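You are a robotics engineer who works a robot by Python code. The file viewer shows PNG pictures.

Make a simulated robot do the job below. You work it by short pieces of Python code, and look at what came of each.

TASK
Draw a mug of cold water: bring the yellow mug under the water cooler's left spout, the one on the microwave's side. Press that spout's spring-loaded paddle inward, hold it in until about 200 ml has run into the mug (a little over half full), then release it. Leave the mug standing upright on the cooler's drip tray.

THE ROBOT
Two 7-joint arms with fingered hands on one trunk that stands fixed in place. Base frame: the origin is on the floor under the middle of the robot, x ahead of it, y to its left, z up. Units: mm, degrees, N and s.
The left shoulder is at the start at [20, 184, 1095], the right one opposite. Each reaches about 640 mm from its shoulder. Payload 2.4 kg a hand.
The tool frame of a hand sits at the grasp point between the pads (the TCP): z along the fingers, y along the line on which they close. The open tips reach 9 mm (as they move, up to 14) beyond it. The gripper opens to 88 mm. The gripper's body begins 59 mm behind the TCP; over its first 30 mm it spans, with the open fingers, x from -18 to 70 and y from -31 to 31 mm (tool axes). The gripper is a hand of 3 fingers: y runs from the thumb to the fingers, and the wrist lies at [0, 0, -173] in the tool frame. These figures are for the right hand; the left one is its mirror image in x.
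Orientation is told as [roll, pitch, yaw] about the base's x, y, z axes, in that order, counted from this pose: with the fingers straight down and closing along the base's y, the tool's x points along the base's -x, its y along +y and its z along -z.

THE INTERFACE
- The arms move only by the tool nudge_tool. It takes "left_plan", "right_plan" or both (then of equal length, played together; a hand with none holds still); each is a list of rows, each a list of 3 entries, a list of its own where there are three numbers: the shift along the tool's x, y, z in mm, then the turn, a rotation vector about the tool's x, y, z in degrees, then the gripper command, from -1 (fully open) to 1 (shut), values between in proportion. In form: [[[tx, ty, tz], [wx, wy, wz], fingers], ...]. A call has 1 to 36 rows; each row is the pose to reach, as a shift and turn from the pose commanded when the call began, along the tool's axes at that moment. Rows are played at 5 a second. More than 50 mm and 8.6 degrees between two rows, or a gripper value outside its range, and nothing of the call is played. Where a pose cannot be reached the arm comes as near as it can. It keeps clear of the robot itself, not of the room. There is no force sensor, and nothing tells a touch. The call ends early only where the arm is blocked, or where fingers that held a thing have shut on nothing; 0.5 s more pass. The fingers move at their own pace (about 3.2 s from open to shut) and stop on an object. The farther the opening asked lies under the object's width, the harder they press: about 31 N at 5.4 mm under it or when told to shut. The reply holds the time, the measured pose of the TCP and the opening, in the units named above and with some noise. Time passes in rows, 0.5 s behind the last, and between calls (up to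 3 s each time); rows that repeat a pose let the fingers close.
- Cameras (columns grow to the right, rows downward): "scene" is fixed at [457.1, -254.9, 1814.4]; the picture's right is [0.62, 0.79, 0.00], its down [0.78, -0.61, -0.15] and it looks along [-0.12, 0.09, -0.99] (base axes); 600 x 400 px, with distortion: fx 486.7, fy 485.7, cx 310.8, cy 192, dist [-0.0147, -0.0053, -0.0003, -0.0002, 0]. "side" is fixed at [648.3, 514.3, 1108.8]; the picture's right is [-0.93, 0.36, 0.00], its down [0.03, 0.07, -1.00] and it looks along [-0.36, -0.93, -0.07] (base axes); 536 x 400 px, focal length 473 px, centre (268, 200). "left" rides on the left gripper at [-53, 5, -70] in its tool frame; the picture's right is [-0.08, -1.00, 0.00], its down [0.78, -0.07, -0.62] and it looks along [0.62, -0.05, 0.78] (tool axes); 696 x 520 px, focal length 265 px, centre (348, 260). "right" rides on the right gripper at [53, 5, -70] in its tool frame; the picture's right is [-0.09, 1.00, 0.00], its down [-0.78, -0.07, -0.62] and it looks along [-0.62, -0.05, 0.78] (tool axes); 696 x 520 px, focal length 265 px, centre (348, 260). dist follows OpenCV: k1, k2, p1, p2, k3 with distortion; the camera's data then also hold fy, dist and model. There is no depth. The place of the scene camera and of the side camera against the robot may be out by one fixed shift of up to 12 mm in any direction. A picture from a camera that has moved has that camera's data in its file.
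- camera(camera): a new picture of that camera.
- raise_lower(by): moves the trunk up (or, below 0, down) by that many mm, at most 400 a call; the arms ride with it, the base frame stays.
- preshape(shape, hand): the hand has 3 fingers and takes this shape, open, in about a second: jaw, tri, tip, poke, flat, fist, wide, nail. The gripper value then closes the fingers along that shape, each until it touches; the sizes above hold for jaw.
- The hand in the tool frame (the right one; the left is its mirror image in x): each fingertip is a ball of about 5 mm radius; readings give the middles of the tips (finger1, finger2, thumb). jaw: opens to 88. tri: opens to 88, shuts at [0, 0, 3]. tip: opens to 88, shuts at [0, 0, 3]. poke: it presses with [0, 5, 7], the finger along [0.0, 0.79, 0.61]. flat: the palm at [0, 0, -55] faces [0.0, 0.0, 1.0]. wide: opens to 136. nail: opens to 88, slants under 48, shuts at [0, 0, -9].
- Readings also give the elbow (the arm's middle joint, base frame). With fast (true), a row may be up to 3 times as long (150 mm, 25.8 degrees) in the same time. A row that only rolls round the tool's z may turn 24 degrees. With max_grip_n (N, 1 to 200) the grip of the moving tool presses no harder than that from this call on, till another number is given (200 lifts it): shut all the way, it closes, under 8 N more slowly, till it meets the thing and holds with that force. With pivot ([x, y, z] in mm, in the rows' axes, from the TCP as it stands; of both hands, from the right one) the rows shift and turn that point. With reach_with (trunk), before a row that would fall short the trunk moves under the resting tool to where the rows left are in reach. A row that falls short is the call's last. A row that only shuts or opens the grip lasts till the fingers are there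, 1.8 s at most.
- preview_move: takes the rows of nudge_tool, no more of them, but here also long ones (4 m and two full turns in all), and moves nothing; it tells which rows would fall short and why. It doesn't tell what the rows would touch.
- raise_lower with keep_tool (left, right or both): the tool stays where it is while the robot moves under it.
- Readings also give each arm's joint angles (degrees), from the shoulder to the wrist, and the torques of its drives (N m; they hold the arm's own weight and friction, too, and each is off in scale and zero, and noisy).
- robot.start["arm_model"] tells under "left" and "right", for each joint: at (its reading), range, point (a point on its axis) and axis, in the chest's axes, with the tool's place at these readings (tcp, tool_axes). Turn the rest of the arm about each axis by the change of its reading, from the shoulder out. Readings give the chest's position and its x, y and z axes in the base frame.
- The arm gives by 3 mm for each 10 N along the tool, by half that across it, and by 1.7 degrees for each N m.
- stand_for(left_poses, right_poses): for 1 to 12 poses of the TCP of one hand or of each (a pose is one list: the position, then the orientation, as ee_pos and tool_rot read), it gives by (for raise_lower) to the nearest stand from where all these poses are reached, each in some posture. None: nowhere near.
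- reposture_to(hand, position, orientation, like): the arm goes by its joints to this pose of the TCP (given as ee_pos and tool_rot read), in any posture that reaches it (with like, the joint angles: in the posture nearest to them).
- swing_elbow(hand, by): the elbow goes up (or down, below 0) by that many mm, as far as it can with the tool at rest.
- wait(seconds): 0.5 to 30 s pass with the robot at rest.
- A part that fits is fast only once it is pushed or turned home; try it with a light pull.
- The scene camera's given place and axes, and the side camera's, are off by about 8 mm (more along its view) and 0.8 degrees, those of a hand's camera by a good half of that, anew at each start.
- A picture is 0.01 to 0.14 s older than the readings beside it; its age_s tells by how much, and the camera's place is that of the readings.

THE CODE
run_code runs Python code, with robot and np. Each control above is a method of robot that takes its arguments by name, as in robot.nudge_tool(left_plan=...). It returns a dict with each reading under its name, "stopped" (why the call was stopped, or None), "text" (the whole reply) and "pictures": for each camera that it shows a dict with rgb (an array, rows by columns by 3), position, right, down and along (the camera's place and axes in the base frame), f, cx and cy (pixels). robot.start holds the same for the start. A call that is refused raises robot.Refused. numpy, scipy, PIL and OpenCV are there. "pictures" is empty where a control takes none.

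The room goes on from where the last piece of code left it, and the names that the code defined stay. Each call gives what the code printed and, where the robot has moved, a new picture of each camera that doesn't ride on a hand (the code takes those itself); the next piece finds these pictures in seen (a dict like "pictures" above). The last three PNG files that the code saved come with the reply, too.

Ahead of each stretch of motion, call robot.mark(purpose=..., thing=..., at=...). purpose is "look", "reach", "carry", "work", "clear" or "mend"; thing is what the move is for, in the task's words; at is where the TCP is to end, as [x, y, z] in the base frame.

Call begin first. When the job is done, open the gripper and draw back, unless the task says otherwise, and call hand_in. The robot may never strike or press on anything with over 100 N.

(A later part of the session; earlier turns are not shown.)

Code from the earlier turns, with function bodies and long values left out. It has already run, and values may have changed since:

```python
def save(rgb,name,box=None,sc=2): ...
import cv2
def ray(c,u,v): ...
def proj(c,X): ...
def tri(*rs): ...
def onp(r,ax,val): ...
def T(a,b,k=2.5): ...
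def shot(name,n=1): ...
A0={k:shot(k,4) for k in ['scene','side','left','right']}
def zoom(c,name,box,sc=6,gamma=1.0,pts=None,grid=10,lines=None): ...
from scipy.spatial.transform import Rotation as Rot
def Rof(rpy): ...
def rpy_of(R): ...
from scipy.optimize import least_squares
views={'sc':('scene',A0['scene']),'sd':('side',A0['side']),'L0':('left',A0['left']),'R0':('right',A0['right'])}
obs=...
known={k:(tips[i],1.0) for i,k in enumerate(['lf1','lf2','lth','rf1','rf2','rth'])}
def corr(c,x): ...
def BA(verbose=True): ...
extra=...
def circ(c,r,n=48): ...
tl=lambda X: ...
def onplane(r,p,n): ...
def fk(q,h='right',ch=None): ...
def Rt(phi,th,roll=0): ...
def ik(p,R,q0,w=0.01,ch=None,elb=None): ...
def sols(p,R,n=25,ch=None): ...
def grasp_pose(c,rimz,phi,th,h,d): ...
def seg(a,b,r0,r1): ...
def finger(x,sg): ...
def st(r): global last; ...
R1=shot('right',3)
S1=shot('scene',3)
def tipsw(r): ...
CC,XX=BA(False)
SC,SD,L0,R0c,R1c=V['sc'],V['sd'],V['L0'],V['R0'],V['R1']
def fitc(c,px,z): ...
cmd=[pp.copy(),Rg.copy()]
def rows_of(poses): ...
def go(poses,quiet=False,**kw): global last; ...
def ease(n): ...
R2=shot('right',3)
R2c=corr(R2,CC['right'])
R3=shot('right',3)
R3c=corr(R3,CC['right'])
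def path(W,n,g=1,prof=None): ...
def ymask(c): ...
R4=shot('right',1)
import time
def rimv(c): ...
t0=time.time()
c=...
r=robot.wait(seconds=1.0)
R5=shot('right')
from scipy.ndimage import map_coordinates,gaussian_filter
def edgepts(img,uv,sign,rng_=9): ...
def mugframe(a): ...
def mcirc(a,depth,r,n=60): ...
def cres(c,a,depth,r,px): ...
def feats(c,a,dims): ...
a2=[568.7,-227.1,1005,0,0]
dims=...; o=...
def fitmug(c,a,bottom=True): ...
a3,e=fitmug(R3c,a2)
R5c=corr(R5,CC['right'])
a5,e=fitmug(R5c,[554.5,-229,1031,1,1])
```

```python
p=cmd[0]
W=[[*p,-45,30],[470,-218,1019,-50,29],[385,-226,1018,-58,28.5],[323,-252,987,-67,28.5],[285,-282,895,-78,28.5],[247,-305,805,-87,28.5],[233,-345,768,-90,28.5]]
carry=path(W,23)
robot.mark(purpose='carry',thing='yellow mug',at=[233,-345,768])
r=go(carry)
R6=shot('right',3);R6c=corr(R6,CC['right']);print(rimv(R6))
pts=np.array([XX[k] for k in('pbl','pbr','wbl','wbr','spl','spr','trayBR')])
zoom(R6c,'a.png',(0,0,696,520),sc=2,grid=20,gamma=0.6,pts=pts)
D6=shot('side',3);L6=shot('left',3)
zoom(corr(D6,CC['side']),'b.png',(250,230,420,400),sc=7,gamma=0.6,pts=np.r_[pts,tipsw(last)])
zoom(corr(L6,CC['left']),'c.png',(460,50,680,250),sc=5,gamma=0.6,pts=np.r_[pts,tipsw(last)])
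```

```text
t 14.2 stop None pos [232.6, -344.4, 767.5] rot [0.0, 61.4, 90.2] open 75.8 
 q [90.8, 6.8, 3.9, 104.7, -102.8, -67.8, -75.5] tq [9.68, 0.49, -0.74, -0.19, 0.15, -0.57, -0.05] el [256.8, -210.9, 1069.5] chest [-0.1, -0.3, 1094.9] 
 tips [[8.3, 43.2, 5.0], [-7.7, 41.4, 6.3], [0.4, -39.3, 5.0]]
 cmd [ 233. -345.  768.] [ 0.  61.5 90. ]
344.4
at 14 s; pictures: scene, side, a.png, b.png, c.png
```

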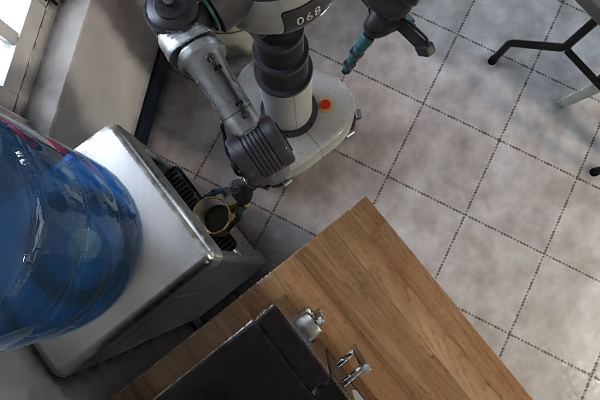

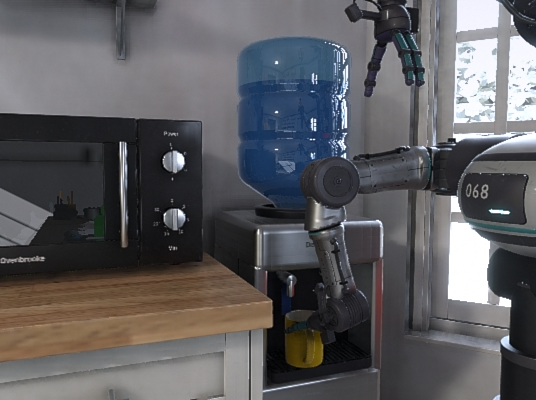

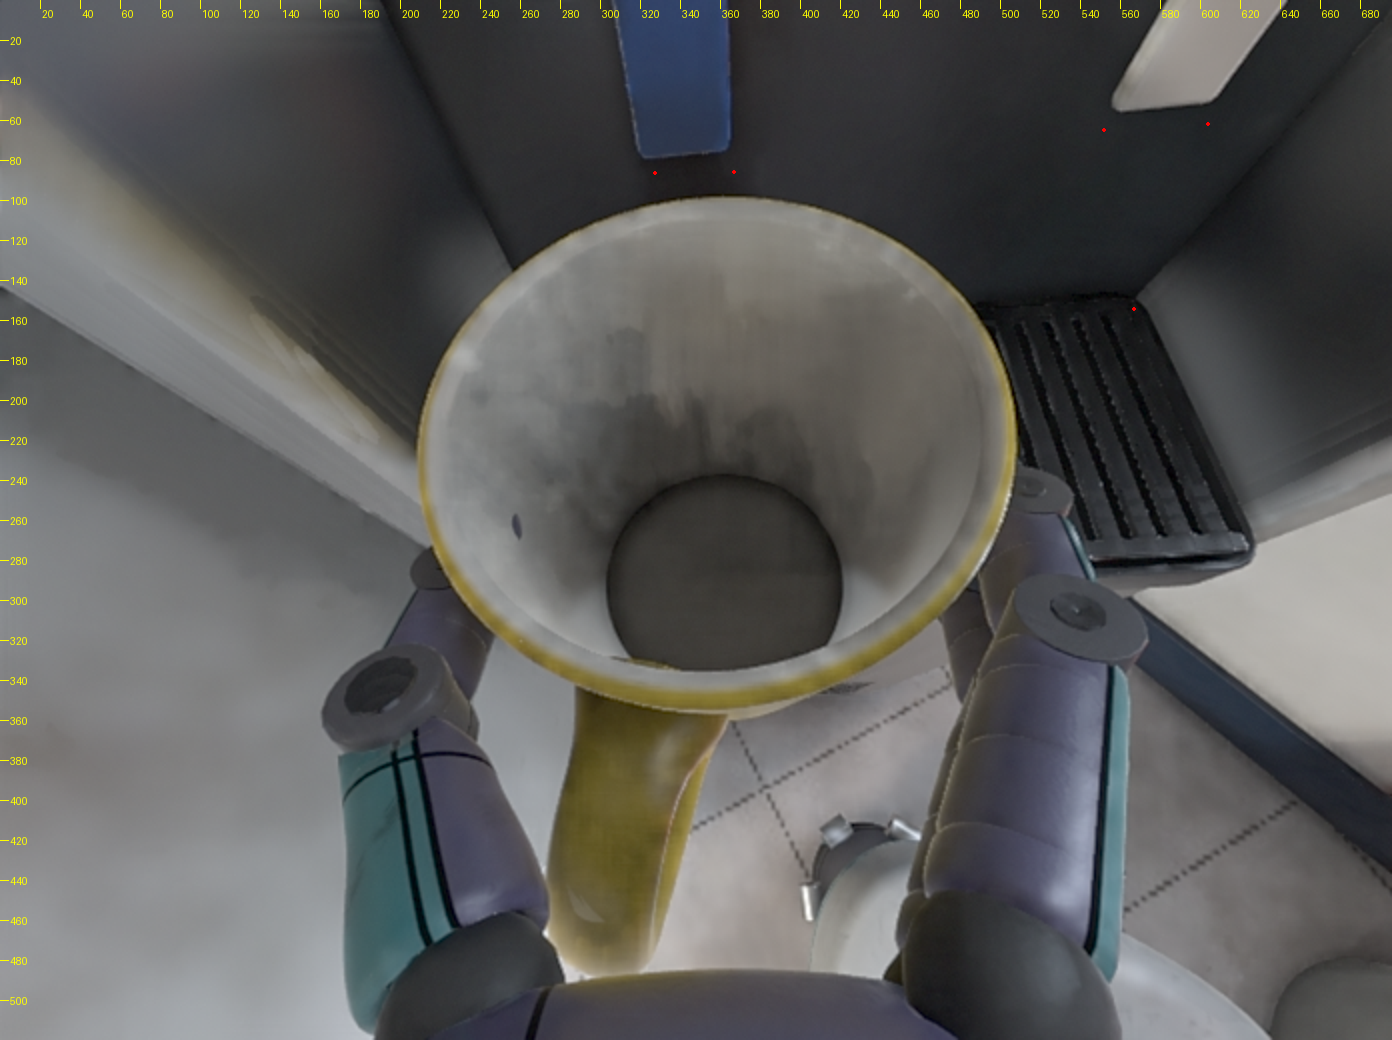

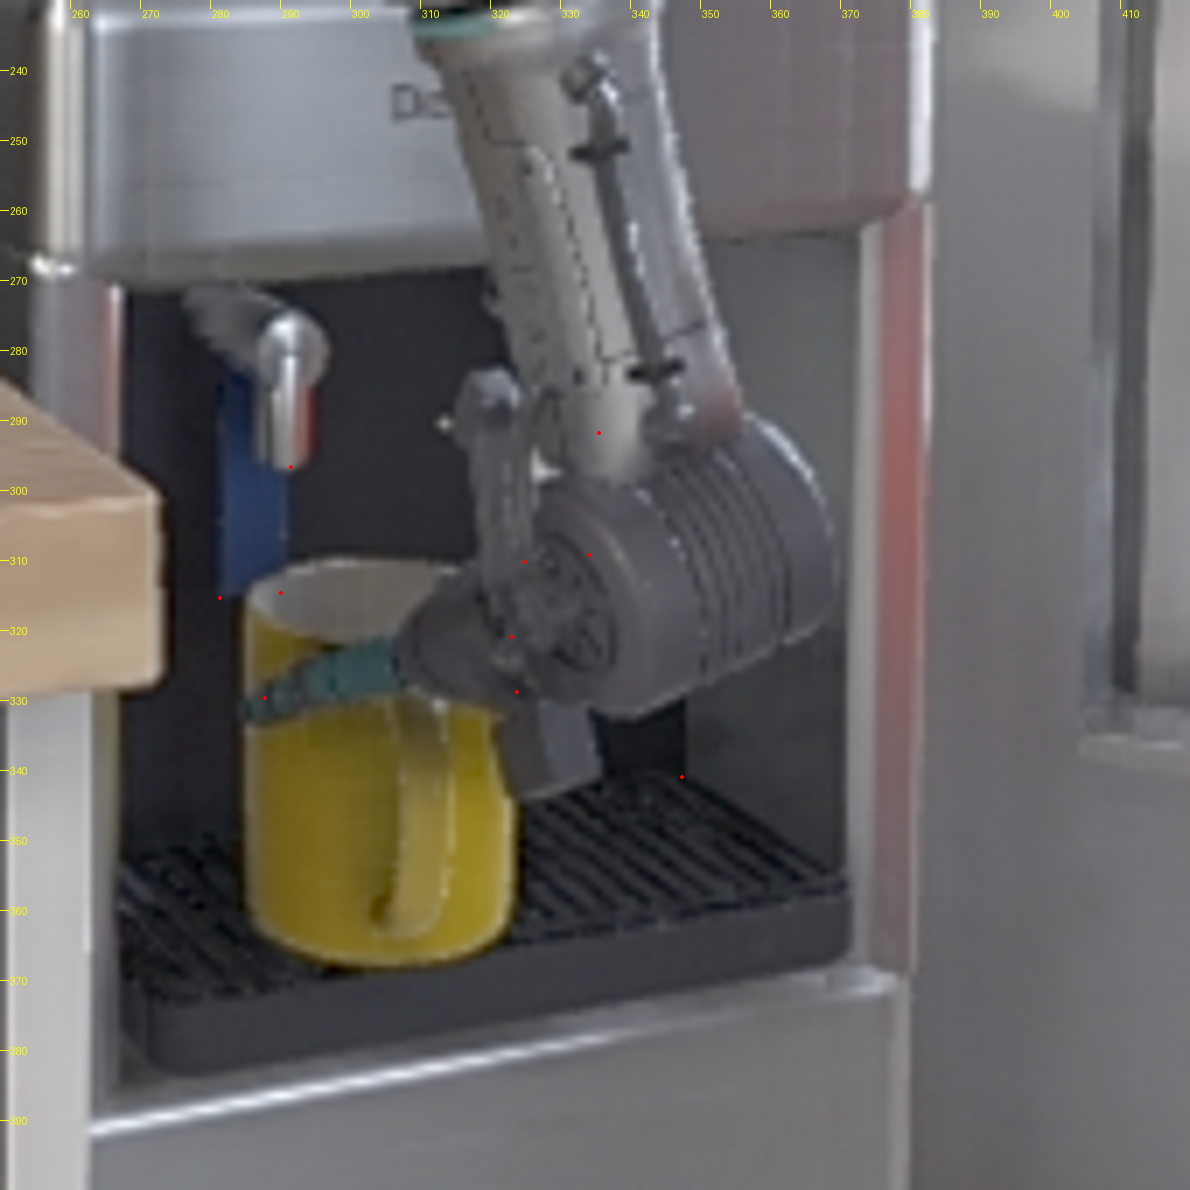

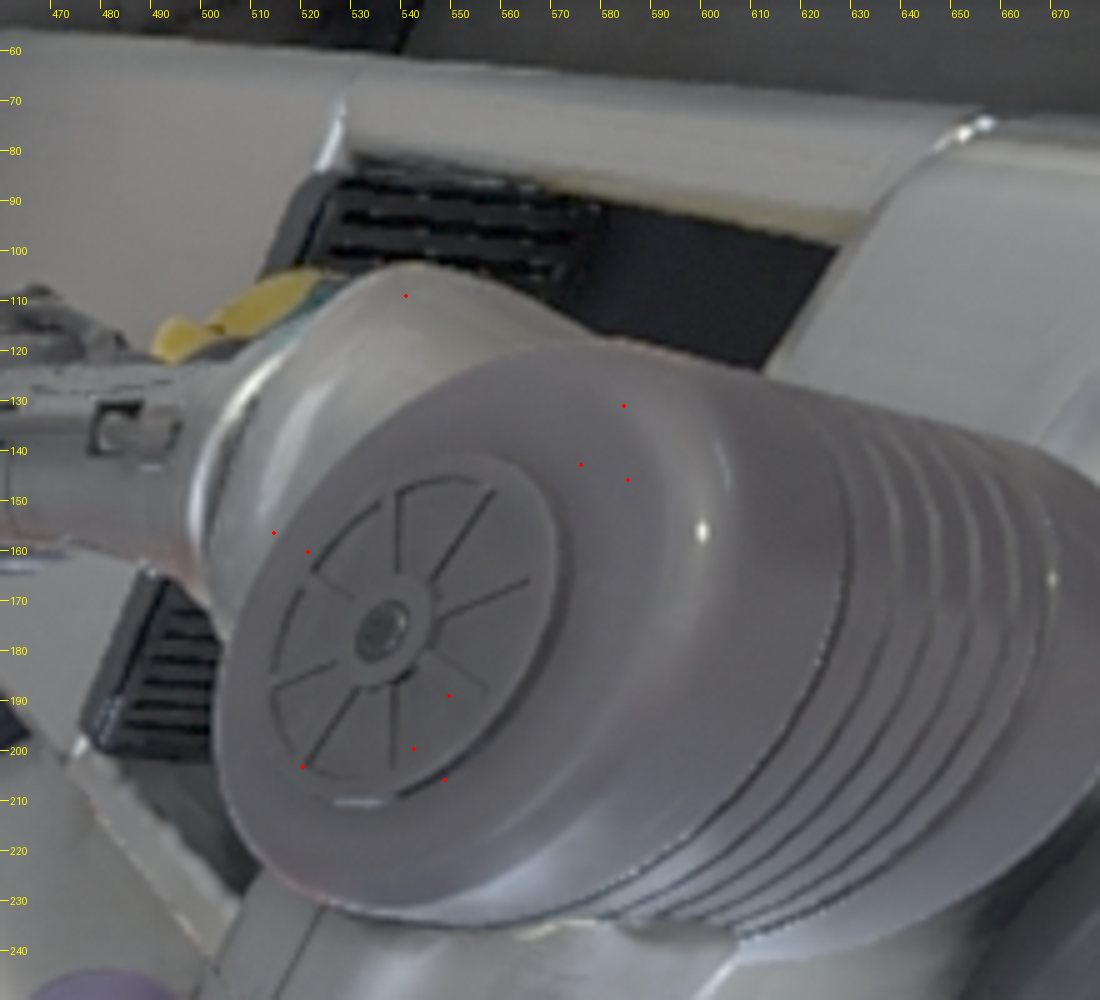

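```python
views['R6']=('right',R6)
obs['pbl']['R6']=(319.5,79.5,1.5);obs['pbr']['R6']=(365,75.5,1.5);obs['wbl']['R6']=(554,56,1.5);obs['wbr']['R6']=(607,51,1.5);obs['trayBR']['R6']=(570,148,2)
obs['f1']['R6']=(382,395.5,1.0)
obs['dot1']={'sc':(395,240),'sd':(208.7,153.3)}
print('dot1',tri(ray(SC,395,240),ray(SD,208.7,153.3)),R1c['position'],R1['position'])
print(proj(SD,R6c['position']),proj(SD,R2c['position']))
known['dot1']=(R1c['position'],2.0)
obs['dot6']={'sd':(313.5,290.3)};known['dot6']=(R6c['position'],2.0)
obs['t6']={'sd':(286.8,331.3,1.0)};known['t6']=(tipsw(last)[2],1.0)
for k in ('pbl','pbr','wbl','wbr'): obs[k]['L0']=(*obs[k]['L0'][:2],1.2)
extra=extra[:3]+[lambda D:((D['pbl'][0]+D['pbr'][0])/2-D['spl'][0])/.5,lambda D:((D['wbl'][0]+D['wbr'][0])/2-D['spr'][0])/.5,lambda D:[(D['pbl'][1]-D['pbr'][1])/.3,(D['wbl'][1]-D['wbr'][1])/.3]]
CC2,XX=BA(True)
```

```text
dot1 (array([ 487. , -145. , 1115.7]), [0.9, 0.9]) [ 487.18 -150.06 1110.89] [ 481.9 -148.8 1108.6]
[[314.   291.15]] [[163.32 186.21]]
lf1 [ 283.3   30.8 1201.2] [('sd', [-0.1, -0.8]), ('L0', [2.5, -2.3])]
lf2 [ 267.5   30.6 1200.1] [('sd', [-0.1, -0.3])]
lth [ 275.2  -69.  1201.1] [('sd', [0.1, -0.4]), ('sc', [0.4, -0.2]), ('L0', [1.1, -1.3])]
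rf1 [ 219.8 -242.9 1260.5] [('sd', [0.5, 0.2]), ('sc', [-0.3, 0.0]), ('R0', [-2.4, -4.6])]
rf2 [ 234.9 -243.  1260.4] [('sd', [0.4, 0.5]), ('sc', [-0.3, -0.4])]
rth [ 227.7 -342.2 1261.4] [('sd', [0.3, 0.2]), ('sc', [0.1, -0.9]), ('R0', [-4.0, -1.1])]
ctop [ 406.2 -100.5  909.5] [('sc', [0.0, -0.1]), ('sd', [-0.3, -0.1]), ('R0', [0.1, -0.3])]
cbot [406.2 -99.2 870.9] [('sd', [-0.3, -0.1]), ('R0', [0.1, -0.3])]
mwtop [ 452.4 -324.1 1176.6] [('sc', [0.3, 0.2]), ('sd', [0.4, -0.1]), ('R0', [-1.8, -0.5])]
mwbot [ 452.6 -324.1  926.1] [('sd', [0.1, -0.2]), ('R0', [0.0, -0.2]), ('R1', [-0.4, -0.3])]
rim [ 568.5 -226.1 1005.4] [('sc', [-0.4, -0.3]), ('sd', [-0.1, 0.3]), ('R0', [0.1, 1.1])]
pbl [ 246.5 -444.9  765. ] [('sd', [-0.2, 0.0]), ('L0', [-0.5, 0.1]), ('R6', [0.5, 0.3])]
pbr [ 224.3 -444.9  765. ] [('sd', [-0.4, -0.0]), ('L0', [0.1, 1.8]), ('R6', [0.3, -0.1])]
wbl [ 136.5 -444.7  765. ] [('sd', [-0.2, -0.2]), ('L0', [-0.4, 0.7]), ('R6', [0.0, 0.2])]
wbr [ 113.  -444.7  765. ] [('sd', [-0.2, -0.0]), ('L0', [0.3, 0.8]), ('R6', [0.2, 0.0])]
spl [ 235.2 -418.6  814.1] [('sd', [0.3, -0.0]), ('L0', [0.1, -1.4])]
spr [ 124.7 -420.1  814.1] [('sd', [0.2, -0.4]), ('L0', [0.1, -0.6])]
D [ 220.9 -368.8  935.8] [('sd', [-0.3, -0.1]), ('L0', [-0.1, 0.1])]
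trayBR [  59.  -472.3  672.8] [('sd', [-0.5, -0.3]), ('L0', [-0.1, 1.2]), ('R6', [-0.6, 1.5])]
estop [ 54.7 109.2 247.7] [('sc', [0.1, 0.3]), ('L0', [-0.1, 0.3])]
f1 [ 200.1 -248.     0. ] [('sc', [-0.0, -0.0]), ('L0', [0.1, -0.4]), ('R0', [-0.0, -0.1]), ('R6', [0.4, 0.1])]
f2 [357.8 175.9   0. ] [('sc', [0.2, -0.3]), ('L0', [0.0, -0.1]), ('R0', [-0.4, -0.1])]
f3 [222.7 468.3   0. ] [('sc', [-0.1, 0.0]), ('L0', [-0.1, -0.2]), ('R0', [-0.0, -0.1])]
f4 [648.7 311.5  -0. ] [('sc', [-0.1, -0.1]), ('R0', [0.0, 0.2])]
f5 [515.  599.6   0. ] [('sc', [-0.0, 0.1]), ('R0', [0.1, -0.0])]
f6 [ 90.  758.4  -0. ] [('sc', [-0.1, 0.1]), ('L0', [-0.1, 0.1])]
f7 [ -91.5 -382.9   -0. ] [('sc', [0.3, 0.0]), ('L0', [0.3, 0.3])]
f8 [805.9 733.7  -0. ] [('sc', [-0.2, -0.1]), ('R0', [0.1, 0.4])]
f9 [380.3 891.1   0. ] [('sc', [0.1, -0.1]), ('R0', [-0.1, -0.0])]
t1a [ 480.2 -210.6 1032.4] [('sc', [0.1, 0.4]), ('sd', [0.1, 1.2])]
t1b [ 474.3 -205.2 1019.7] [('sd', [-0.3, 1.0])]
t1c [ 546.1 -135.7 1025.6] [('sc', [0.1, 0.3]), ('sd', [1.0, 0.1])]
dot1 [ 486.8 -145.4 1115.2] [('sc', [-0.5, -0.2]), ('sd', [-0.7, 0.3])]
dot6 [ 233.1 -313.7  853.1] [('sd', [0.3, 0.5])]
t6 [ 272.3 -348.9  765.3] [('sd', [1.1, -0.4])]
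[[-12.09  -3.29  19.98   0.3    0.02   0.26]
 [ -4.24   8.85   7.12  -0.     0.18  -0.27]
 [  4.27  -1.35   0.74  -0.61  -0.19   0.23]
 [ -1.67  -4.46   1.16  -0.1   -0.15  -0.07]]
at 14 s; pictures: none, as the robot has not moved
```

```python
known.pop('dot1')
p1=np.array([509.1,-169.9,1027.1]);Ra=Rof([0.2,59.8,136.1])
dot_t=(np.array([487,-145,1115.7])-p1)@Ra;print(dot_t)
p6=np.array(last['right_ee_pos']);Rb=Rof(last['right_tool_rot'])
known['dot6']=(p6+Rb@dot_t,1.5)
CC,XX=BA(False);print(CC);print({k:XX[k] for k in('rim','ctop','pbl','pbr','spl','spr','trayBR','dot6')})
V={v:corr(c,CC[n]) for v,(n,c) in views.items()}
SC,SD,L0,R0c,R1c,R6c=V['sc'],V['sd'],V['L0'],V['R0'],V['R1'],V['R6']
print('tray front right',tri(ray(R6c,626,279),ray(SD,371.3,357.5),ray(SC,175.5,165.5)))
print('tray front edge',[onp(ray(R6c,*uv),2,672.5) for uv in[(550,281.5),(615,279.5)]],onp(ray(SC,205,203),2,672.5))
for nm,uv in dict(bodyc=(292,280.3),bodytop=(292,274.5),nozbot=(290.7,296),nozc=(290.6,290)).items(): print(nm,onp(ray(SD,*uv),0,235.3))
print('left wall',onp(ray(R6c,225,70),1,-472), onp(ray(R6c,100,170),1,-375))
# mug size from the fixed cameras
def sil(c,cen,z,r0,ch):
    im=np.asarray(c['rgb'],float); uv=proj(c,circ([*cen,z],r0,60)); return uv,im
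imS=np.asarray(S1['rgb'],float)
e1=edgepts(gaussian_filter(imS[...,2],0.4),proj(SC,circ([568.6,-226.8,1005],38.5,60)),-1,2.5);print('scene white edge',fitc(SC,e1[:,:2],1005))
e2=edgepts(gaussian_filter(imS.mean(2),0.4),proj(SC,circ([568.6,-226.8,918],33.6,60)),1,2.5);e2=e2[(e2[:,0]+e2[:,1]>692)];print('scene bottom',fitc(SC,e2[:,:2],918))
imD=np.asarray(A0['side']['rgb'],float);Y=(imD[...,0]+imD[...,1])/2-imD[...,2]
for v in (231,233,250,262,268):
    row=Y[v];g=np.gradient(row)
    a=np.arange(112,122);b=np.arange(165,174)
    ua=(np.clip(g[a],0,None)**2*(a+.5)).sum()/(np.clip(g[a],0,None)**2).sum();ub=(np.clip(-g[b],0,None)**2*(b+.5)).sum()/max((np.clip(-g[b],0,None)**2).sum(),1e-6)
    def off(u):
        o,d=ray(SD,u,v+.5);d=d[:2]/np.linalg.norm(d[:2]);w=np.array([568.6,-226.8])-o[:2];return d[0]*w[1]-d[1]*w[0]
    print(v,round(ua,2),round(ub,2),round(off(ua),2),round(off(ub),2))
print('outer bottom',onplane(ray(SD,139,293.4),[572,-190,0],np.array([0.1,1,0])),'rim front',onplane(ray(SD,139,229.2),[572,-188.5,0],np.array([0.1,1,0])))
R2c=corr(R2,CC['right'])
for zz in (1004,1005,1006,1007):
    e1,e2=feats(R2c,a2,dims)
    f=lambda z:np.r_[cres(R2c,[z[0],z[1],zz,0,0],0,z[2],e1),cres(R2c,[z[0],z[1],zz,0,0],z[3],z[4],e2)]
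    o=least_squares(f,[*a2[:2],*dims],loss='soft_l1');print(zz,o.x,np.median(abs(o.fun)))
```

```text
[ 59.88  -2.36 -73.26]
{'scene': array([-11.96,  -3.52,  19.8 ,   0.3 ,   0.02,   0.24]), 'side': array([-3.99,  8.46,  7.5 , -0.01,  0.17, -0.27]), 'left': array([ 4.23, -1.28,  0.71, -0.62, -0.19,  0.22]), 'right': array([-1.71, -4.41,  0.91, -0.1 , -0.13, -0.08])}
{'rim': array([ 568.32, -225.89, 1005.74]), 'ctop': array([ 406.08, -100.43,  909.83]), 'pbl': array([ 246.52, -444.57,  765.36]), 'pbr': array([ 224.37, -444.55,  765.29]), 'spl': array([ 235.26, -418.34,  814.51]), 'spr': array([ 124.84, -419.81,  814.49]), 'trayBR': array([  59.17, -471.99,  673.27]), 'dot6': array([ 235.35, -309.09,  855.47])}
tray front right (array([  61.7, -362.7,  673.9]), [1.2, 1.4, 1.7])
tray front edge [array([ 108.6, -363.2,  672.5]), array([  68.2, -362.1,  672.5])] [ 174.6 -361.3  672.5]
bodyc [ 235.3 -413.2  851.5]
bodytop [ 235.3 -413.4  864.2]
nozbot [ 235.3 -419.3  815.3]
nozc [ 235.3 -420.1  828.4]
left wall [ 302.  -472.   758.5] [ 313.1 -375.   788.4]
scene white edge (array([ 567.96, -225.74,   38.99]), np.float64(0.7202146312170576))
scene bottom (array([ 567.03, -226.09,   34.5 ]), np.float64(0.3365586002516079))
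231 115.68 170.15 -38.72 41.13
233 115.78 170.16 -38.62 41.12
250 116.58 171.62 -37.96 43.05
262 116.86 171.74 -37.88 43.05
268 117.14 171.04 -37.63 41.88
outer bottom [ 578.81 -190.68  912.9 ] rim front [ 577.58 -189.06 1007.02]
1004 [ 568.2  -228.21   39.59   90.49   34.81] 0.5077022854737948
1005 [ 567.74 -227.77   38.95   89.03   34.25] 0.5077026925574567
1006 [ 567.29 -227.32   38.32   87.57   33.69] 0.5077024472565748
1007 [ 566.84 -226.88   37.68   86.11   33.13] 0.5077022246364761
at 14 s; pictures: none, as the robot has not moved
```

```python
dims=np.array([38.5,88.0,33.9])
a6,e=fitmug(R6c,[232.6,-357,789,0,0]);print(a6,e,a6[:3]-p6)
offs=a6[:3]-p6
tgt=np.array([235.3,-444.5+40+2.5,785])-offs;print(tgt)
assert abs(offs[1]+12)<4 and abs(offs[2]-22)<4
robot.mark(purpose='carry',thing='yellow mug',at=tgt.round(1).tolist())
p=cmd[0].copy();Rc=Rt(-90,28.5)
r=go([(p+(tgt-p)*t,Rc,1) for t in ease(6)])
R7=shot('right',4);R7c=corr(R7,CC['right']);print(rimv(R7))
a7,e=fitmug(R7c,[*(np.array(last['right_ee_pos'])+offs),0,0]);print(a7,e)
pts=np.array([[x,-444.5,z] for x in(224.4,246.5) for z in range(766,830,6)]+[[235.3,-419.5,z] for z in range(700,815,6)])
zoom(R7c,'a.png',(0,0,696,520),sc=2,grid=20,gamma=0.6,pts=pts)
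D7=shot('side',3)
zoom(corr(D7,CC['side']),'b.png',(250,230,420,400),sc=7,gamma=0.6,pts=np.r_[mcirc(a7,0,39.5,30),mcirc(a7,95,37,30)])
```

```text
[ 232.27 -356.1   790.56    0.08   -0.48] 1.1207743176680909 [ -0.33 -11.7   23.06]
[ 235.63 -390.3   761.94]
t 15.7 stop None pos [234.7, -391.2, 762.9] rot [0.0, 61.4, 90.2] open 75.8 
 q [89.6, 12.6, -1.3, 101.1, -109.0, -63.3, -77.0] tq [8.8, 0.27, -0.76, -0.25, 0.21, -0.62, -0.02] el [254.2, -236.9, 1066.2] chest [-0.1, -0.4, 1095.7] 
 tips [[8.3, 43.2, 5.0], [-8.4, 40.8, 5.5], [0.4, -39.3, 5.0]]
 cmd [ 235.63 -390.3   761.94] [ 0.  61.5 90. ]
345.12
[ 234.63 -401.34  784.13    0.13   -0.63] 1.3021119823035336
at 16 s; pictures: scene, side, a.png, b.png
```

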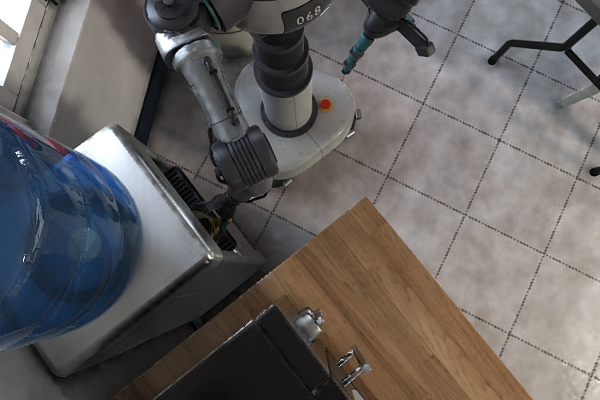

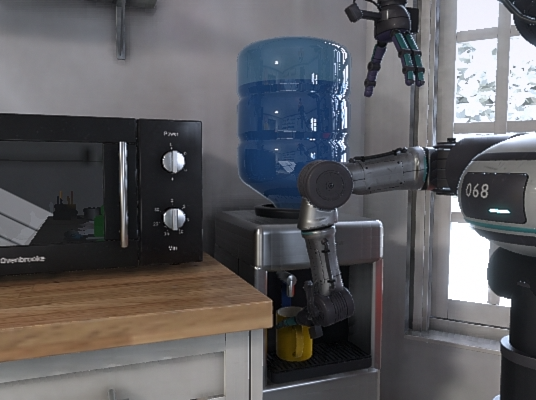

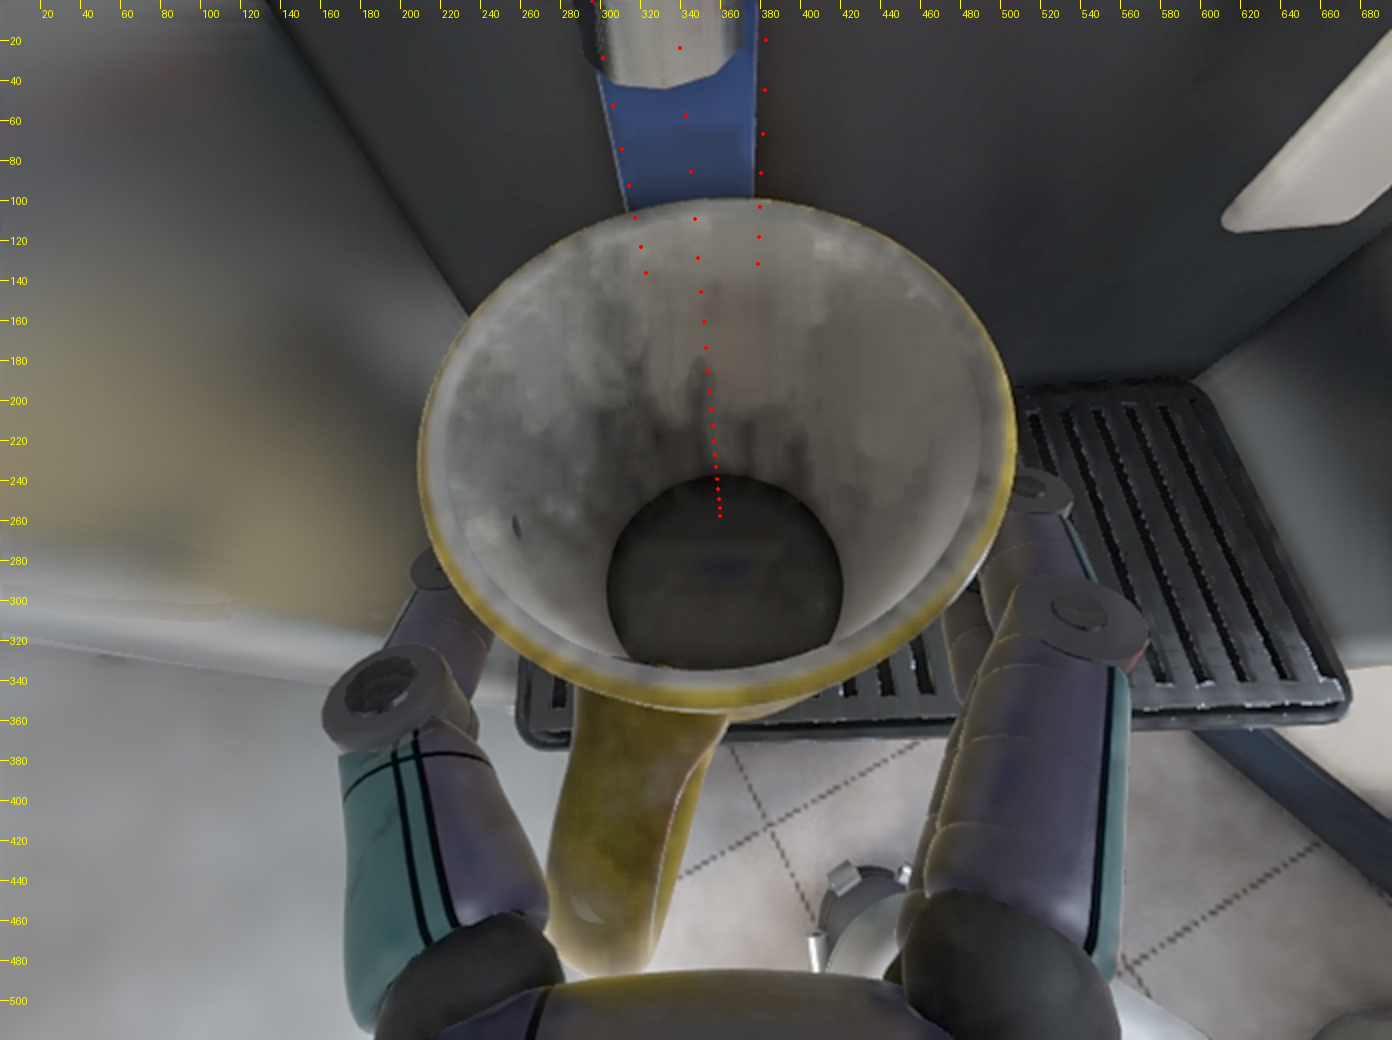

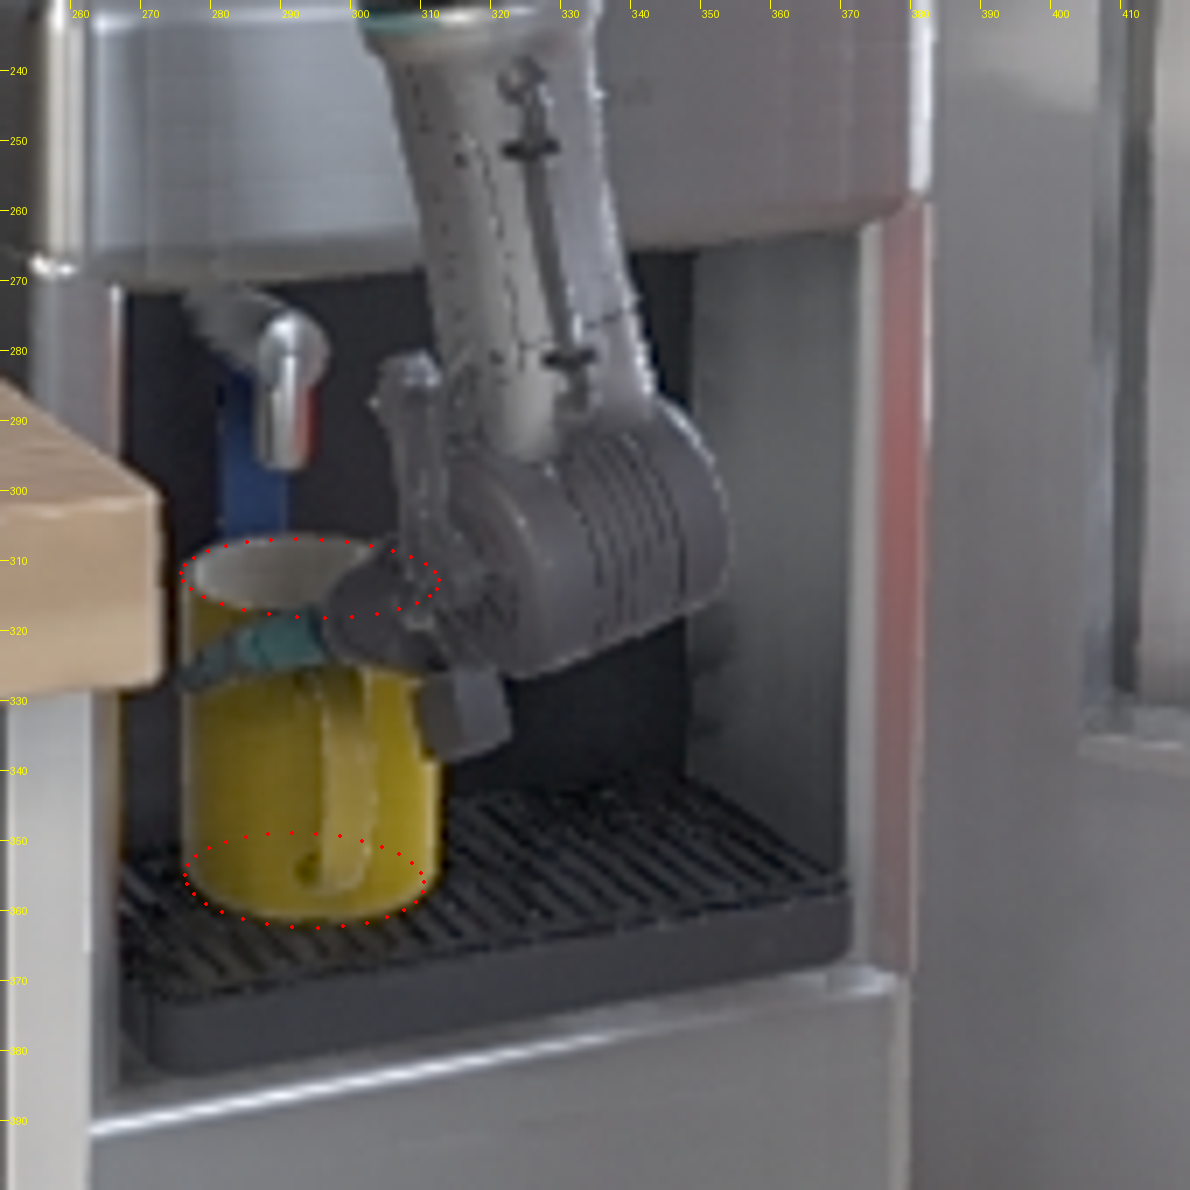

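```python
from scipy.ndimage import gaussian_filter1d
Hs=np.arange(-14,80.01,0.25); AL=np.arange(-110,110.1,1.0)
rad=lambda h:33.9+(36.4-33.9)*h/88
vol=lambda h:np.pi*h*(rad(0)**2+rad(0)*rad(h)+rad(h)**2)/3/1000
def grid_of(c,a):
    o,R=mugframe(a); A,H=np.meshgrid(np.radians(AL),Hs)
    cen=o+(H.ravel()-88)[:,None]*R[:,2]
    X=cen+np.c_[-rad(H.ravel())*np.sin(A.ravel()),-rad(H.ravel())*np.cos(A.ravel()),0*H.ravel()]
    return (proj(c,X).reshape(*A.shape,2)-.5).astype('float32')
G7=grid_of(R7c,a7)
def unwrap(rgb,G=None):
    G=G7 if G is None else G
    return cv2.remap(np.asarray(rgb,'float32'),G[...,0],G[...,1],cv2.INTER_LINEAR)
SECT=[(AL>=a)&(AL<a+16) for a in (-100,-84,-68,-52,-36,16,32,48,64,80)]
def profs(U): return np.array([np.log(U[:,m].mean(1)+12) for m in SECT])
U7=unwrap(R7['rgb']);P7=profs(U7)
def edge(P):
    g=gaussian_filter1d(P,3,axis=1,order=1)*4; g=g-gaussian_filter1d(g,20,axis=1)*0.9
    return np.median(np.linalg.norm(g,axis=2),axis=0)
def analyse(rgb):
    U=unwrap(rgb);P=profs(U); D=P-P7; D=D-D[:,Hs>70].mean(1,keepdims=True)
    Dm=np.median(D,0)
    g=np.median(np.linalg.norm(gaussian_filter1d(P,3,axis=1,order=1)*4,axis=2),axis=0)
    return dict(U=U,g=g,lum=Dm.mean(1),chroma=Dm[:,2]-Dm[:,0])
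ref=np.asarray(R7['rgb'],'float32')
def streamsig(rgb):
    a=np.log(np.asarray(rgb,'float32')[115:165]+12); b=np.log(ref[115:165]+12)
    def pr(x): return np.mean([x[i,int(305+i*0.12):int(305+i*0.12)+80] for i in range(50)],0)
    d=pr(a)-pr(b); g=np.linalg.norm(gaussian_filter1d(d,1.2,axis=0,order=1),axis=1)[4:-4]; ch=d[:,2]-d[:,0]
    return round(float(g.max()),4),round(float(ch[34:46].mean()-np.r_[ch[:10],ch[-10:]].mean()),4)
one=shot('right')
for nm,c in [('R7',one),('R6',R6)]:
    t0=time.time();A=analyse(c['rgb']);print(nm,streamsig(c['rgb']),time.time()-t0)
    print(' g',(A['g'][::8]*100).round(0).astype(int)); print(' lum',(A['lum'][::8]*100).round(0).astype(int)); print(' chr',(A['chroma'][::8]*100).round(0).astype(int))
print([(h,round(vol(h))) for h in (10,20,30,40,50,53,56,88)])
save((255*(unwrap(one['rgb'])[::-1]/255)**.6),'a.png',sc=3)
```

```text
R7 (0.0024, 0.0007) 0.00714421272277832
 g [ 0  4  4  3  3  3  8 39 14  4  3  3  2  1  1  1  1  1  1  1  1  2  2  3  3  3  2  2  2  1  2  1  1  1  1  1  2  2  2  1  2  2  2  2  2  1  1  0]
 lum [-1 -1 -2 -2 -2 -3 -2  0  0  0  0  0  0  0  0  0  0  0  0  0  0  0  0  0  0  0  0  0  0  0  0  0  0  0  0  0  0  0  0  0  0  0  0  0  0  0  0  0]
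 chr [-1 -1  0 -1  0  0 -1  0 -1  0  0  0  0  0  0  0  0  0  0  0  0  0  0  0  0  0  1  0  0  0  0  0  0  0  0  0  0  0  0  0  0  0  0  0  0  0  0  0]
R6 (0.044, 0.0137) 0.004637002944946289
 g [ 1  4  6  6  6  6  9 22 17  5  5  5  3  2  1  1  1  1  1  2  2  2  2  2  2  2  2  3  4  4  3  2  2  1  1  1  2  1  1  2  2  2  2  2  2  2  1  0]
 lum [ 25  25  22  20  15  12   8  -9 -13 -13 -11  -8  -7  -8  -8  -9  -9  -9  -7  -5  -3  -4  -4  -5  -6  -8  -9  -9  -8  -5  -3  -3  -3  -3  -2  -1  -1   0  -1
  -1  -1   0   1   1   0  -1   0   0]
 chr [-7 -6 -5 -6 -5 -4 -2 -1  0 -1  1  1  0  0  0  0  0  0  0 -1 -1 -1 -1  0  0 -1  0  0  0  0  0  0  1  0  1  0  1  1  0  0  1  0  0  0  0  0  0  0]
[(10, 36), (20, 73), (30, 111), (40, 149), (50, 188), (53, 200), (56, 212), (88, 342)]
at 16 s; pictures: a.png
```

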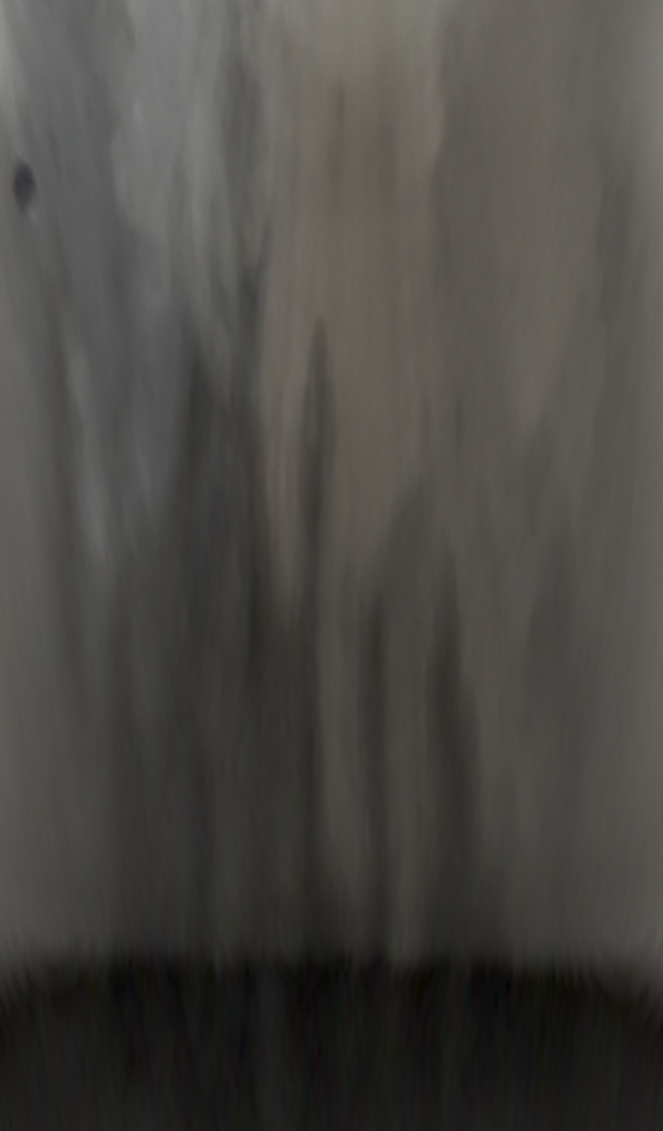

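```python
from scipy.signal import find_peaks
def level(rgb):
    A=analyse(rgb); g=A['g']; ch=A['chroma']; gc=-gaussian_filter1d(ch,3,order=1)*4
    pk,pr=find_peaks(g,prominence=0.05); c1=[(i,p) for i,p in zip(pk,pr['prominences']) if 3.5<Hs[i]<76]
    pk,pr=find_peaks(gc,prominence=0.02,height=0.02); c2=[(i,p) for i,p in zip(pk,pr['prominences']) if 3.5<Hs[i]<76]
    bot=g[(Hs>-2.5)&(Hs<2.5)].max(); botch=ch[Hs<-4].mean()
    i=None
    if c2: i=max(c2,key=lambda x:x[1])[0]
    if c1:
        m=max(p for _,p in c1); j=max(k for k,p in c1 if p>0.3*m)
        if i is None or abs(j-i)<10: i=j
    if i is None: return None,False,dict(bot=round(bot,2),botch=round(botch,3))
    h=Hs[i]; below=ch[(Hs>h-6)&(Hs<h-1.5)].mean(); above=ch[(Hs>h+2)&(Hs<h+7)].mean()
    conf=bool((below-above>0.035 and above<0.03) or (bot>0.1 and g[i]>0.08 and h>6 and above<0.03))
    return h,conf,dict(g=round(g[i],2),below=round(below,3),above=round(above,3),bot=round(bot,2),botch=round(botch,3))
print(level(one['rgb']),level(R6['rgb']))
assert level(one['rgb'])[0] is None
base=cmd[0].copy(); base[1]=-392.8
def at(d): return (base+[0,-d,0],Rc,1)
frames=[];log=[]
def pour(steps,target=200,dmax=19):
    d=steps[0];steps=list(steps[1:])
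    r=go([at(d*0.4),at(d)],quiet=True); tdry=r['time_s']-0.3; gap=0.; flow=None; hist=[]; tstep=r['time_s']; prev=None; why=None; nh=0; tconf=None
    try:
      while True:
        t=r['time_s']; c=robot.camera(camera='right')['pictures']['right']; frames.append((t,d,c))
        h,conf,info=level(c['rgb']); ss=streamsig(c['rgb']); rv=rimv(c); err=r['right_ee_pos'][1]-cmd[0][1]
        wet=h is not None or ss[1]>0.04 or ss[0]>0.07 or info['botch']>0.1
        same=prev is not None and prev[0]==d and np.abs(cv2.blur(c['rgb'][120:320,290:430].astype('float32')-prev[1],(5,5))).mean()<0.5
        prev=(d,c['rgb'][120:320,290:430].astype('float32'))
        rate=None
        if conf and (not hist or -4<vol(h)-hist[-1][1]<90*(t-hist[-1][0])+5): hist.append((t,vol(h)));tconf=t
        H=np.array([x for x in hist if x[0]>=tstep-0.01][-6:])
        if len(H)>=2: rate=np.polyfit(H[:,0],H[:,1],1)[0]
        log.append((t,d,round(gap,2),h,None if h is None else round(vol(h)),conf,None if rate is None else round(rate,1),ss,rv,round(err,1),{k:float(v) for k,v in info.items()}))
        if wet and flow is None: flow=d; steps=[min(d+3,15)] if d<15 else []
        if flow is None and d<=8: tdry=t
        if r['stopped'] or abs(rv-345)>28 or err>5.5: why='grip or stop';break
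        if hist:
            rr=rate if rate is not None and rate>2 else max(hist[-1][1]/max(hist[-1][0]-tdry,0.5),5)
            left=(target-hist[-1][1])/rr-(t-hist[-1][0])-(0.6*gap+0.42)
            if left<0.5+gap+0.25: nh=int(np.clip(round(left/0.2),0,8));why='full';break
            if t-tconf>1.6: why='lost level';break
            if len(H)>=4 and rate<1.5: why='level not rising';break
            if len(H)>=3 and rate<13 and not steps and d<dmax and err<3 and hist[-1][1]<130: steps=[d+2]
        elif flow is None and same and not steps:
            if d<dmax and err<3.5: steps=[d+2];tdry=t
            else: return 'dry, holding'
        elif t-tdry+gap>2.8: why='blind';break
        if gap>2.2: why='long gaps';break
        if len(frames)>70: why='long';break
        if steps: d=steps.pop(0); r=go([at(d)],quiet=True); tstep=r['time_s']
        else: r=robot.wait(seconds=0.5)
        gap=max(r['time_s']-t-0.5,0)
    except Exception as ex: why='error %r'%ex
    back=-4 if why=='full' else 1
    go([at(d)]*nh+[at(back+(d-back)*0.35),at(back)])
    return why,nh
robot.mark(purpose='work',thing="left spout's paddle",at=at(14)[0].round(1).tolist())
print(pour([5,8,10.5,13,15]))
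for l in log: print(l[:-1],{k:round(v,3) for k,v in l[-1].items()})
R8=shot('right',3);print(level(R8['rgb']))
zoom(R8,'a.png',(0,0,696,520),sc=2,grid=20,gamma=0.6)
def sheet(fr,name):
    idx=np.unique(np.linspace(0,len(fr)-1,12).round().astype(int)); ims=[(255*(fr[i][2]['rgb'][0:390,190:530]/255)**.6).astype('uint8') for i in idx]
    for i,im in zip(idx,ims): cv2.putText(im,'%.1f d%.1f'%fr[i][:2],(5,20),0,0.5,(255,255,0))
    ims+=[ims[0]*0]*(12-len(ims)); save(np.vstack([np.hstack(ims[k:k+4]) for k in (0,4,8)]),name,sc=1.1)
sheet(frames,'b.png')
```

```text
(None, False, {'bot': np.float32(0.39), 'botch': np.float32(-0.005)}) (None, False, {'bot': np.float32(0.25), 'botch': np.float32(-0.056)})
code18:5: RuntimeWarning: invalid value encountered in scalar divide
  w=np.clip(y-45,0,None); return round(float(300+(w*np.arange(90)).sum()/w.sum()),2)
t 31.1 stop None pos [236.1, -387.5, 761.8] rot [-0.1, 61.4, 90.3] open 74.8 
 q [89.5, 11.8, -1.5, 101.0, -108.4, -62.9, -77.0] tq [10.24, -0.08, -0.98, -0.1, 0.26, -0.91, 0.01] el [250.4, -233.7, 1067.9] chest [-0.1, -0.5, 1095.7] 
 tips [[7.7, 44.0, 5.3], [-8.4, 42.3, 5.2], [-0.6, -38.6, 4.9]]
 cmd [ 235.63 -388.8   761.94] [ 0.  61.5 90. ]
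('full', 4)
(16.4, 5, 0.0, None, None, False, None, (0.3846, 0.158), 346.83, np.float64(-0.5)) {'bot': 0.29, 'botch': -0.009}
(17.3, 8, 0.4, np.float64(5.5), 20, True, None, (0.2154, 0.1734), 346.72, np.float64(-0.9)) {'g': 0.47, 'below': 0.112, 'above': 0.019, 'bot': 0.1, 'botch': 0.099}
(18.3, 8, 0.5, np.float64(9.5), 35, True, np.float64(14.6), (0.2332, 0.1758), 346.0, np.float64(-0.7)) {'g': 0.43, 'below': 0.153, 'above': 0.013, 'bot': 0.03, 'botch': 0.09}
(19.2, 8, 0.4, np.float64(12.5), 46, True, np.float64(13.5), (0.2639, 0.1735), nan, np.float64(-0.7)) {'g': 0.44, 'below': 0.146, 'above': 0.017, 'bot': 0.02, 'botch': 0.095}
(20.2, 8, 0.5, np.float64(16.25), 59, True, np.float64(13.5), (0.301, 0.1746), 347.84, np.float64(-0.8)) {'g': 0.38, 'below': 0.161, 'above': 0.004, 'bot': 0.02, 'botch': 0.088}
(21.1, 8, 0.4, np.float64(18.5), 68, True, np.float64(12.7), (0.2217, 0.1738), 347.65, np.float64(-0.8)) {'g': 0.26, 'below': 0.14, 'above': 0.007, 'bot': 0.01, 'botch': 0.081}
(22.0, 10, 0.4, np.float64(21.75), 80, True, None, (0.3039, 0.1698), 347.8, np.float64(0.3)) {'g': 0.38, 'below': 0.144, 'above': -0.019, 'bot': 0.01, 'botch': 0.09}
(23.0, 10, 0.5, np.float64(25.5), 94, True, np.float64(14.1), (0.3126, 0.1713), 347.77, np.float64(0.4)) {'g': 0.23, 'below': 0.128, 'above': -0.081, 'bot': 0.01, 'botch': 0.086}
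(24.0, 10, 0.5, np.float64(29.75), 110, True, np.float64(15.1), (0.2556, 0.1706), 348.0, np.float64(0.4)) {'g': 0.21, 'below': 0.157, 'above': -0.044, 'bot': 0.01, 'botch': 0.098}
(25.0, 10, 0.5, np.float64(33.0), 122, True, np.float64(14.4), (0.2372, 0.1694), 347.84, np.float64(0.4)) {'g': 0.19, 'below': 0.133, 'above': -0.06, 'bot': 0.01, 'botch': 0.106}
(26.0, 10, 0.5, np.float64(37.0), 138, True, np.float64(14.4), (0.2354, 0.1725), 347.86, np.float64(0.4)) {'g': 0.2, 'below': 0.164, 'above': -0.041, 'bot': 0.01, 'botch': 0.099}
(27.0, 10, 0.5, np.float64(40.5), 151, True, np.float64(14.3), (0.2359, 0.1695), 348.05, np.float64(0.4)) {'g': 0.08, 'below': 0.161, 'above': -0.018, 'bot': 0.01, 'botch': 0.106}
(28.0, 10, 0.5, np.float64(44.5), 167, True, np.float64(14.3), (0.223, 0.1773), 348.0, np.float64(0.4)) {'g': 0.2, 'below': 0.196, 'above': -0.001, 'bot': 0.0, 'botch': 0.1}
(29.0, 10, 0.5, np.float64(47.75), 179, True, np.float64(14.1), (0.253, 0.1743), 347.94, np.float64(0.4)) {'g': 0.21, 'below': 0.195, 'above': 0.025, 'bot': 0.01, 'botch': 0.101}
(np.float64(55.5), False, {'g': np.float32(0.15), 'below': np.float32(0.193), 'above': np.float32(0.04), 'bot': np.float32(0.0), 'botch': np.float32(0.104)})
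at 31 s; pictures: scene, side, a.png, b.png
```

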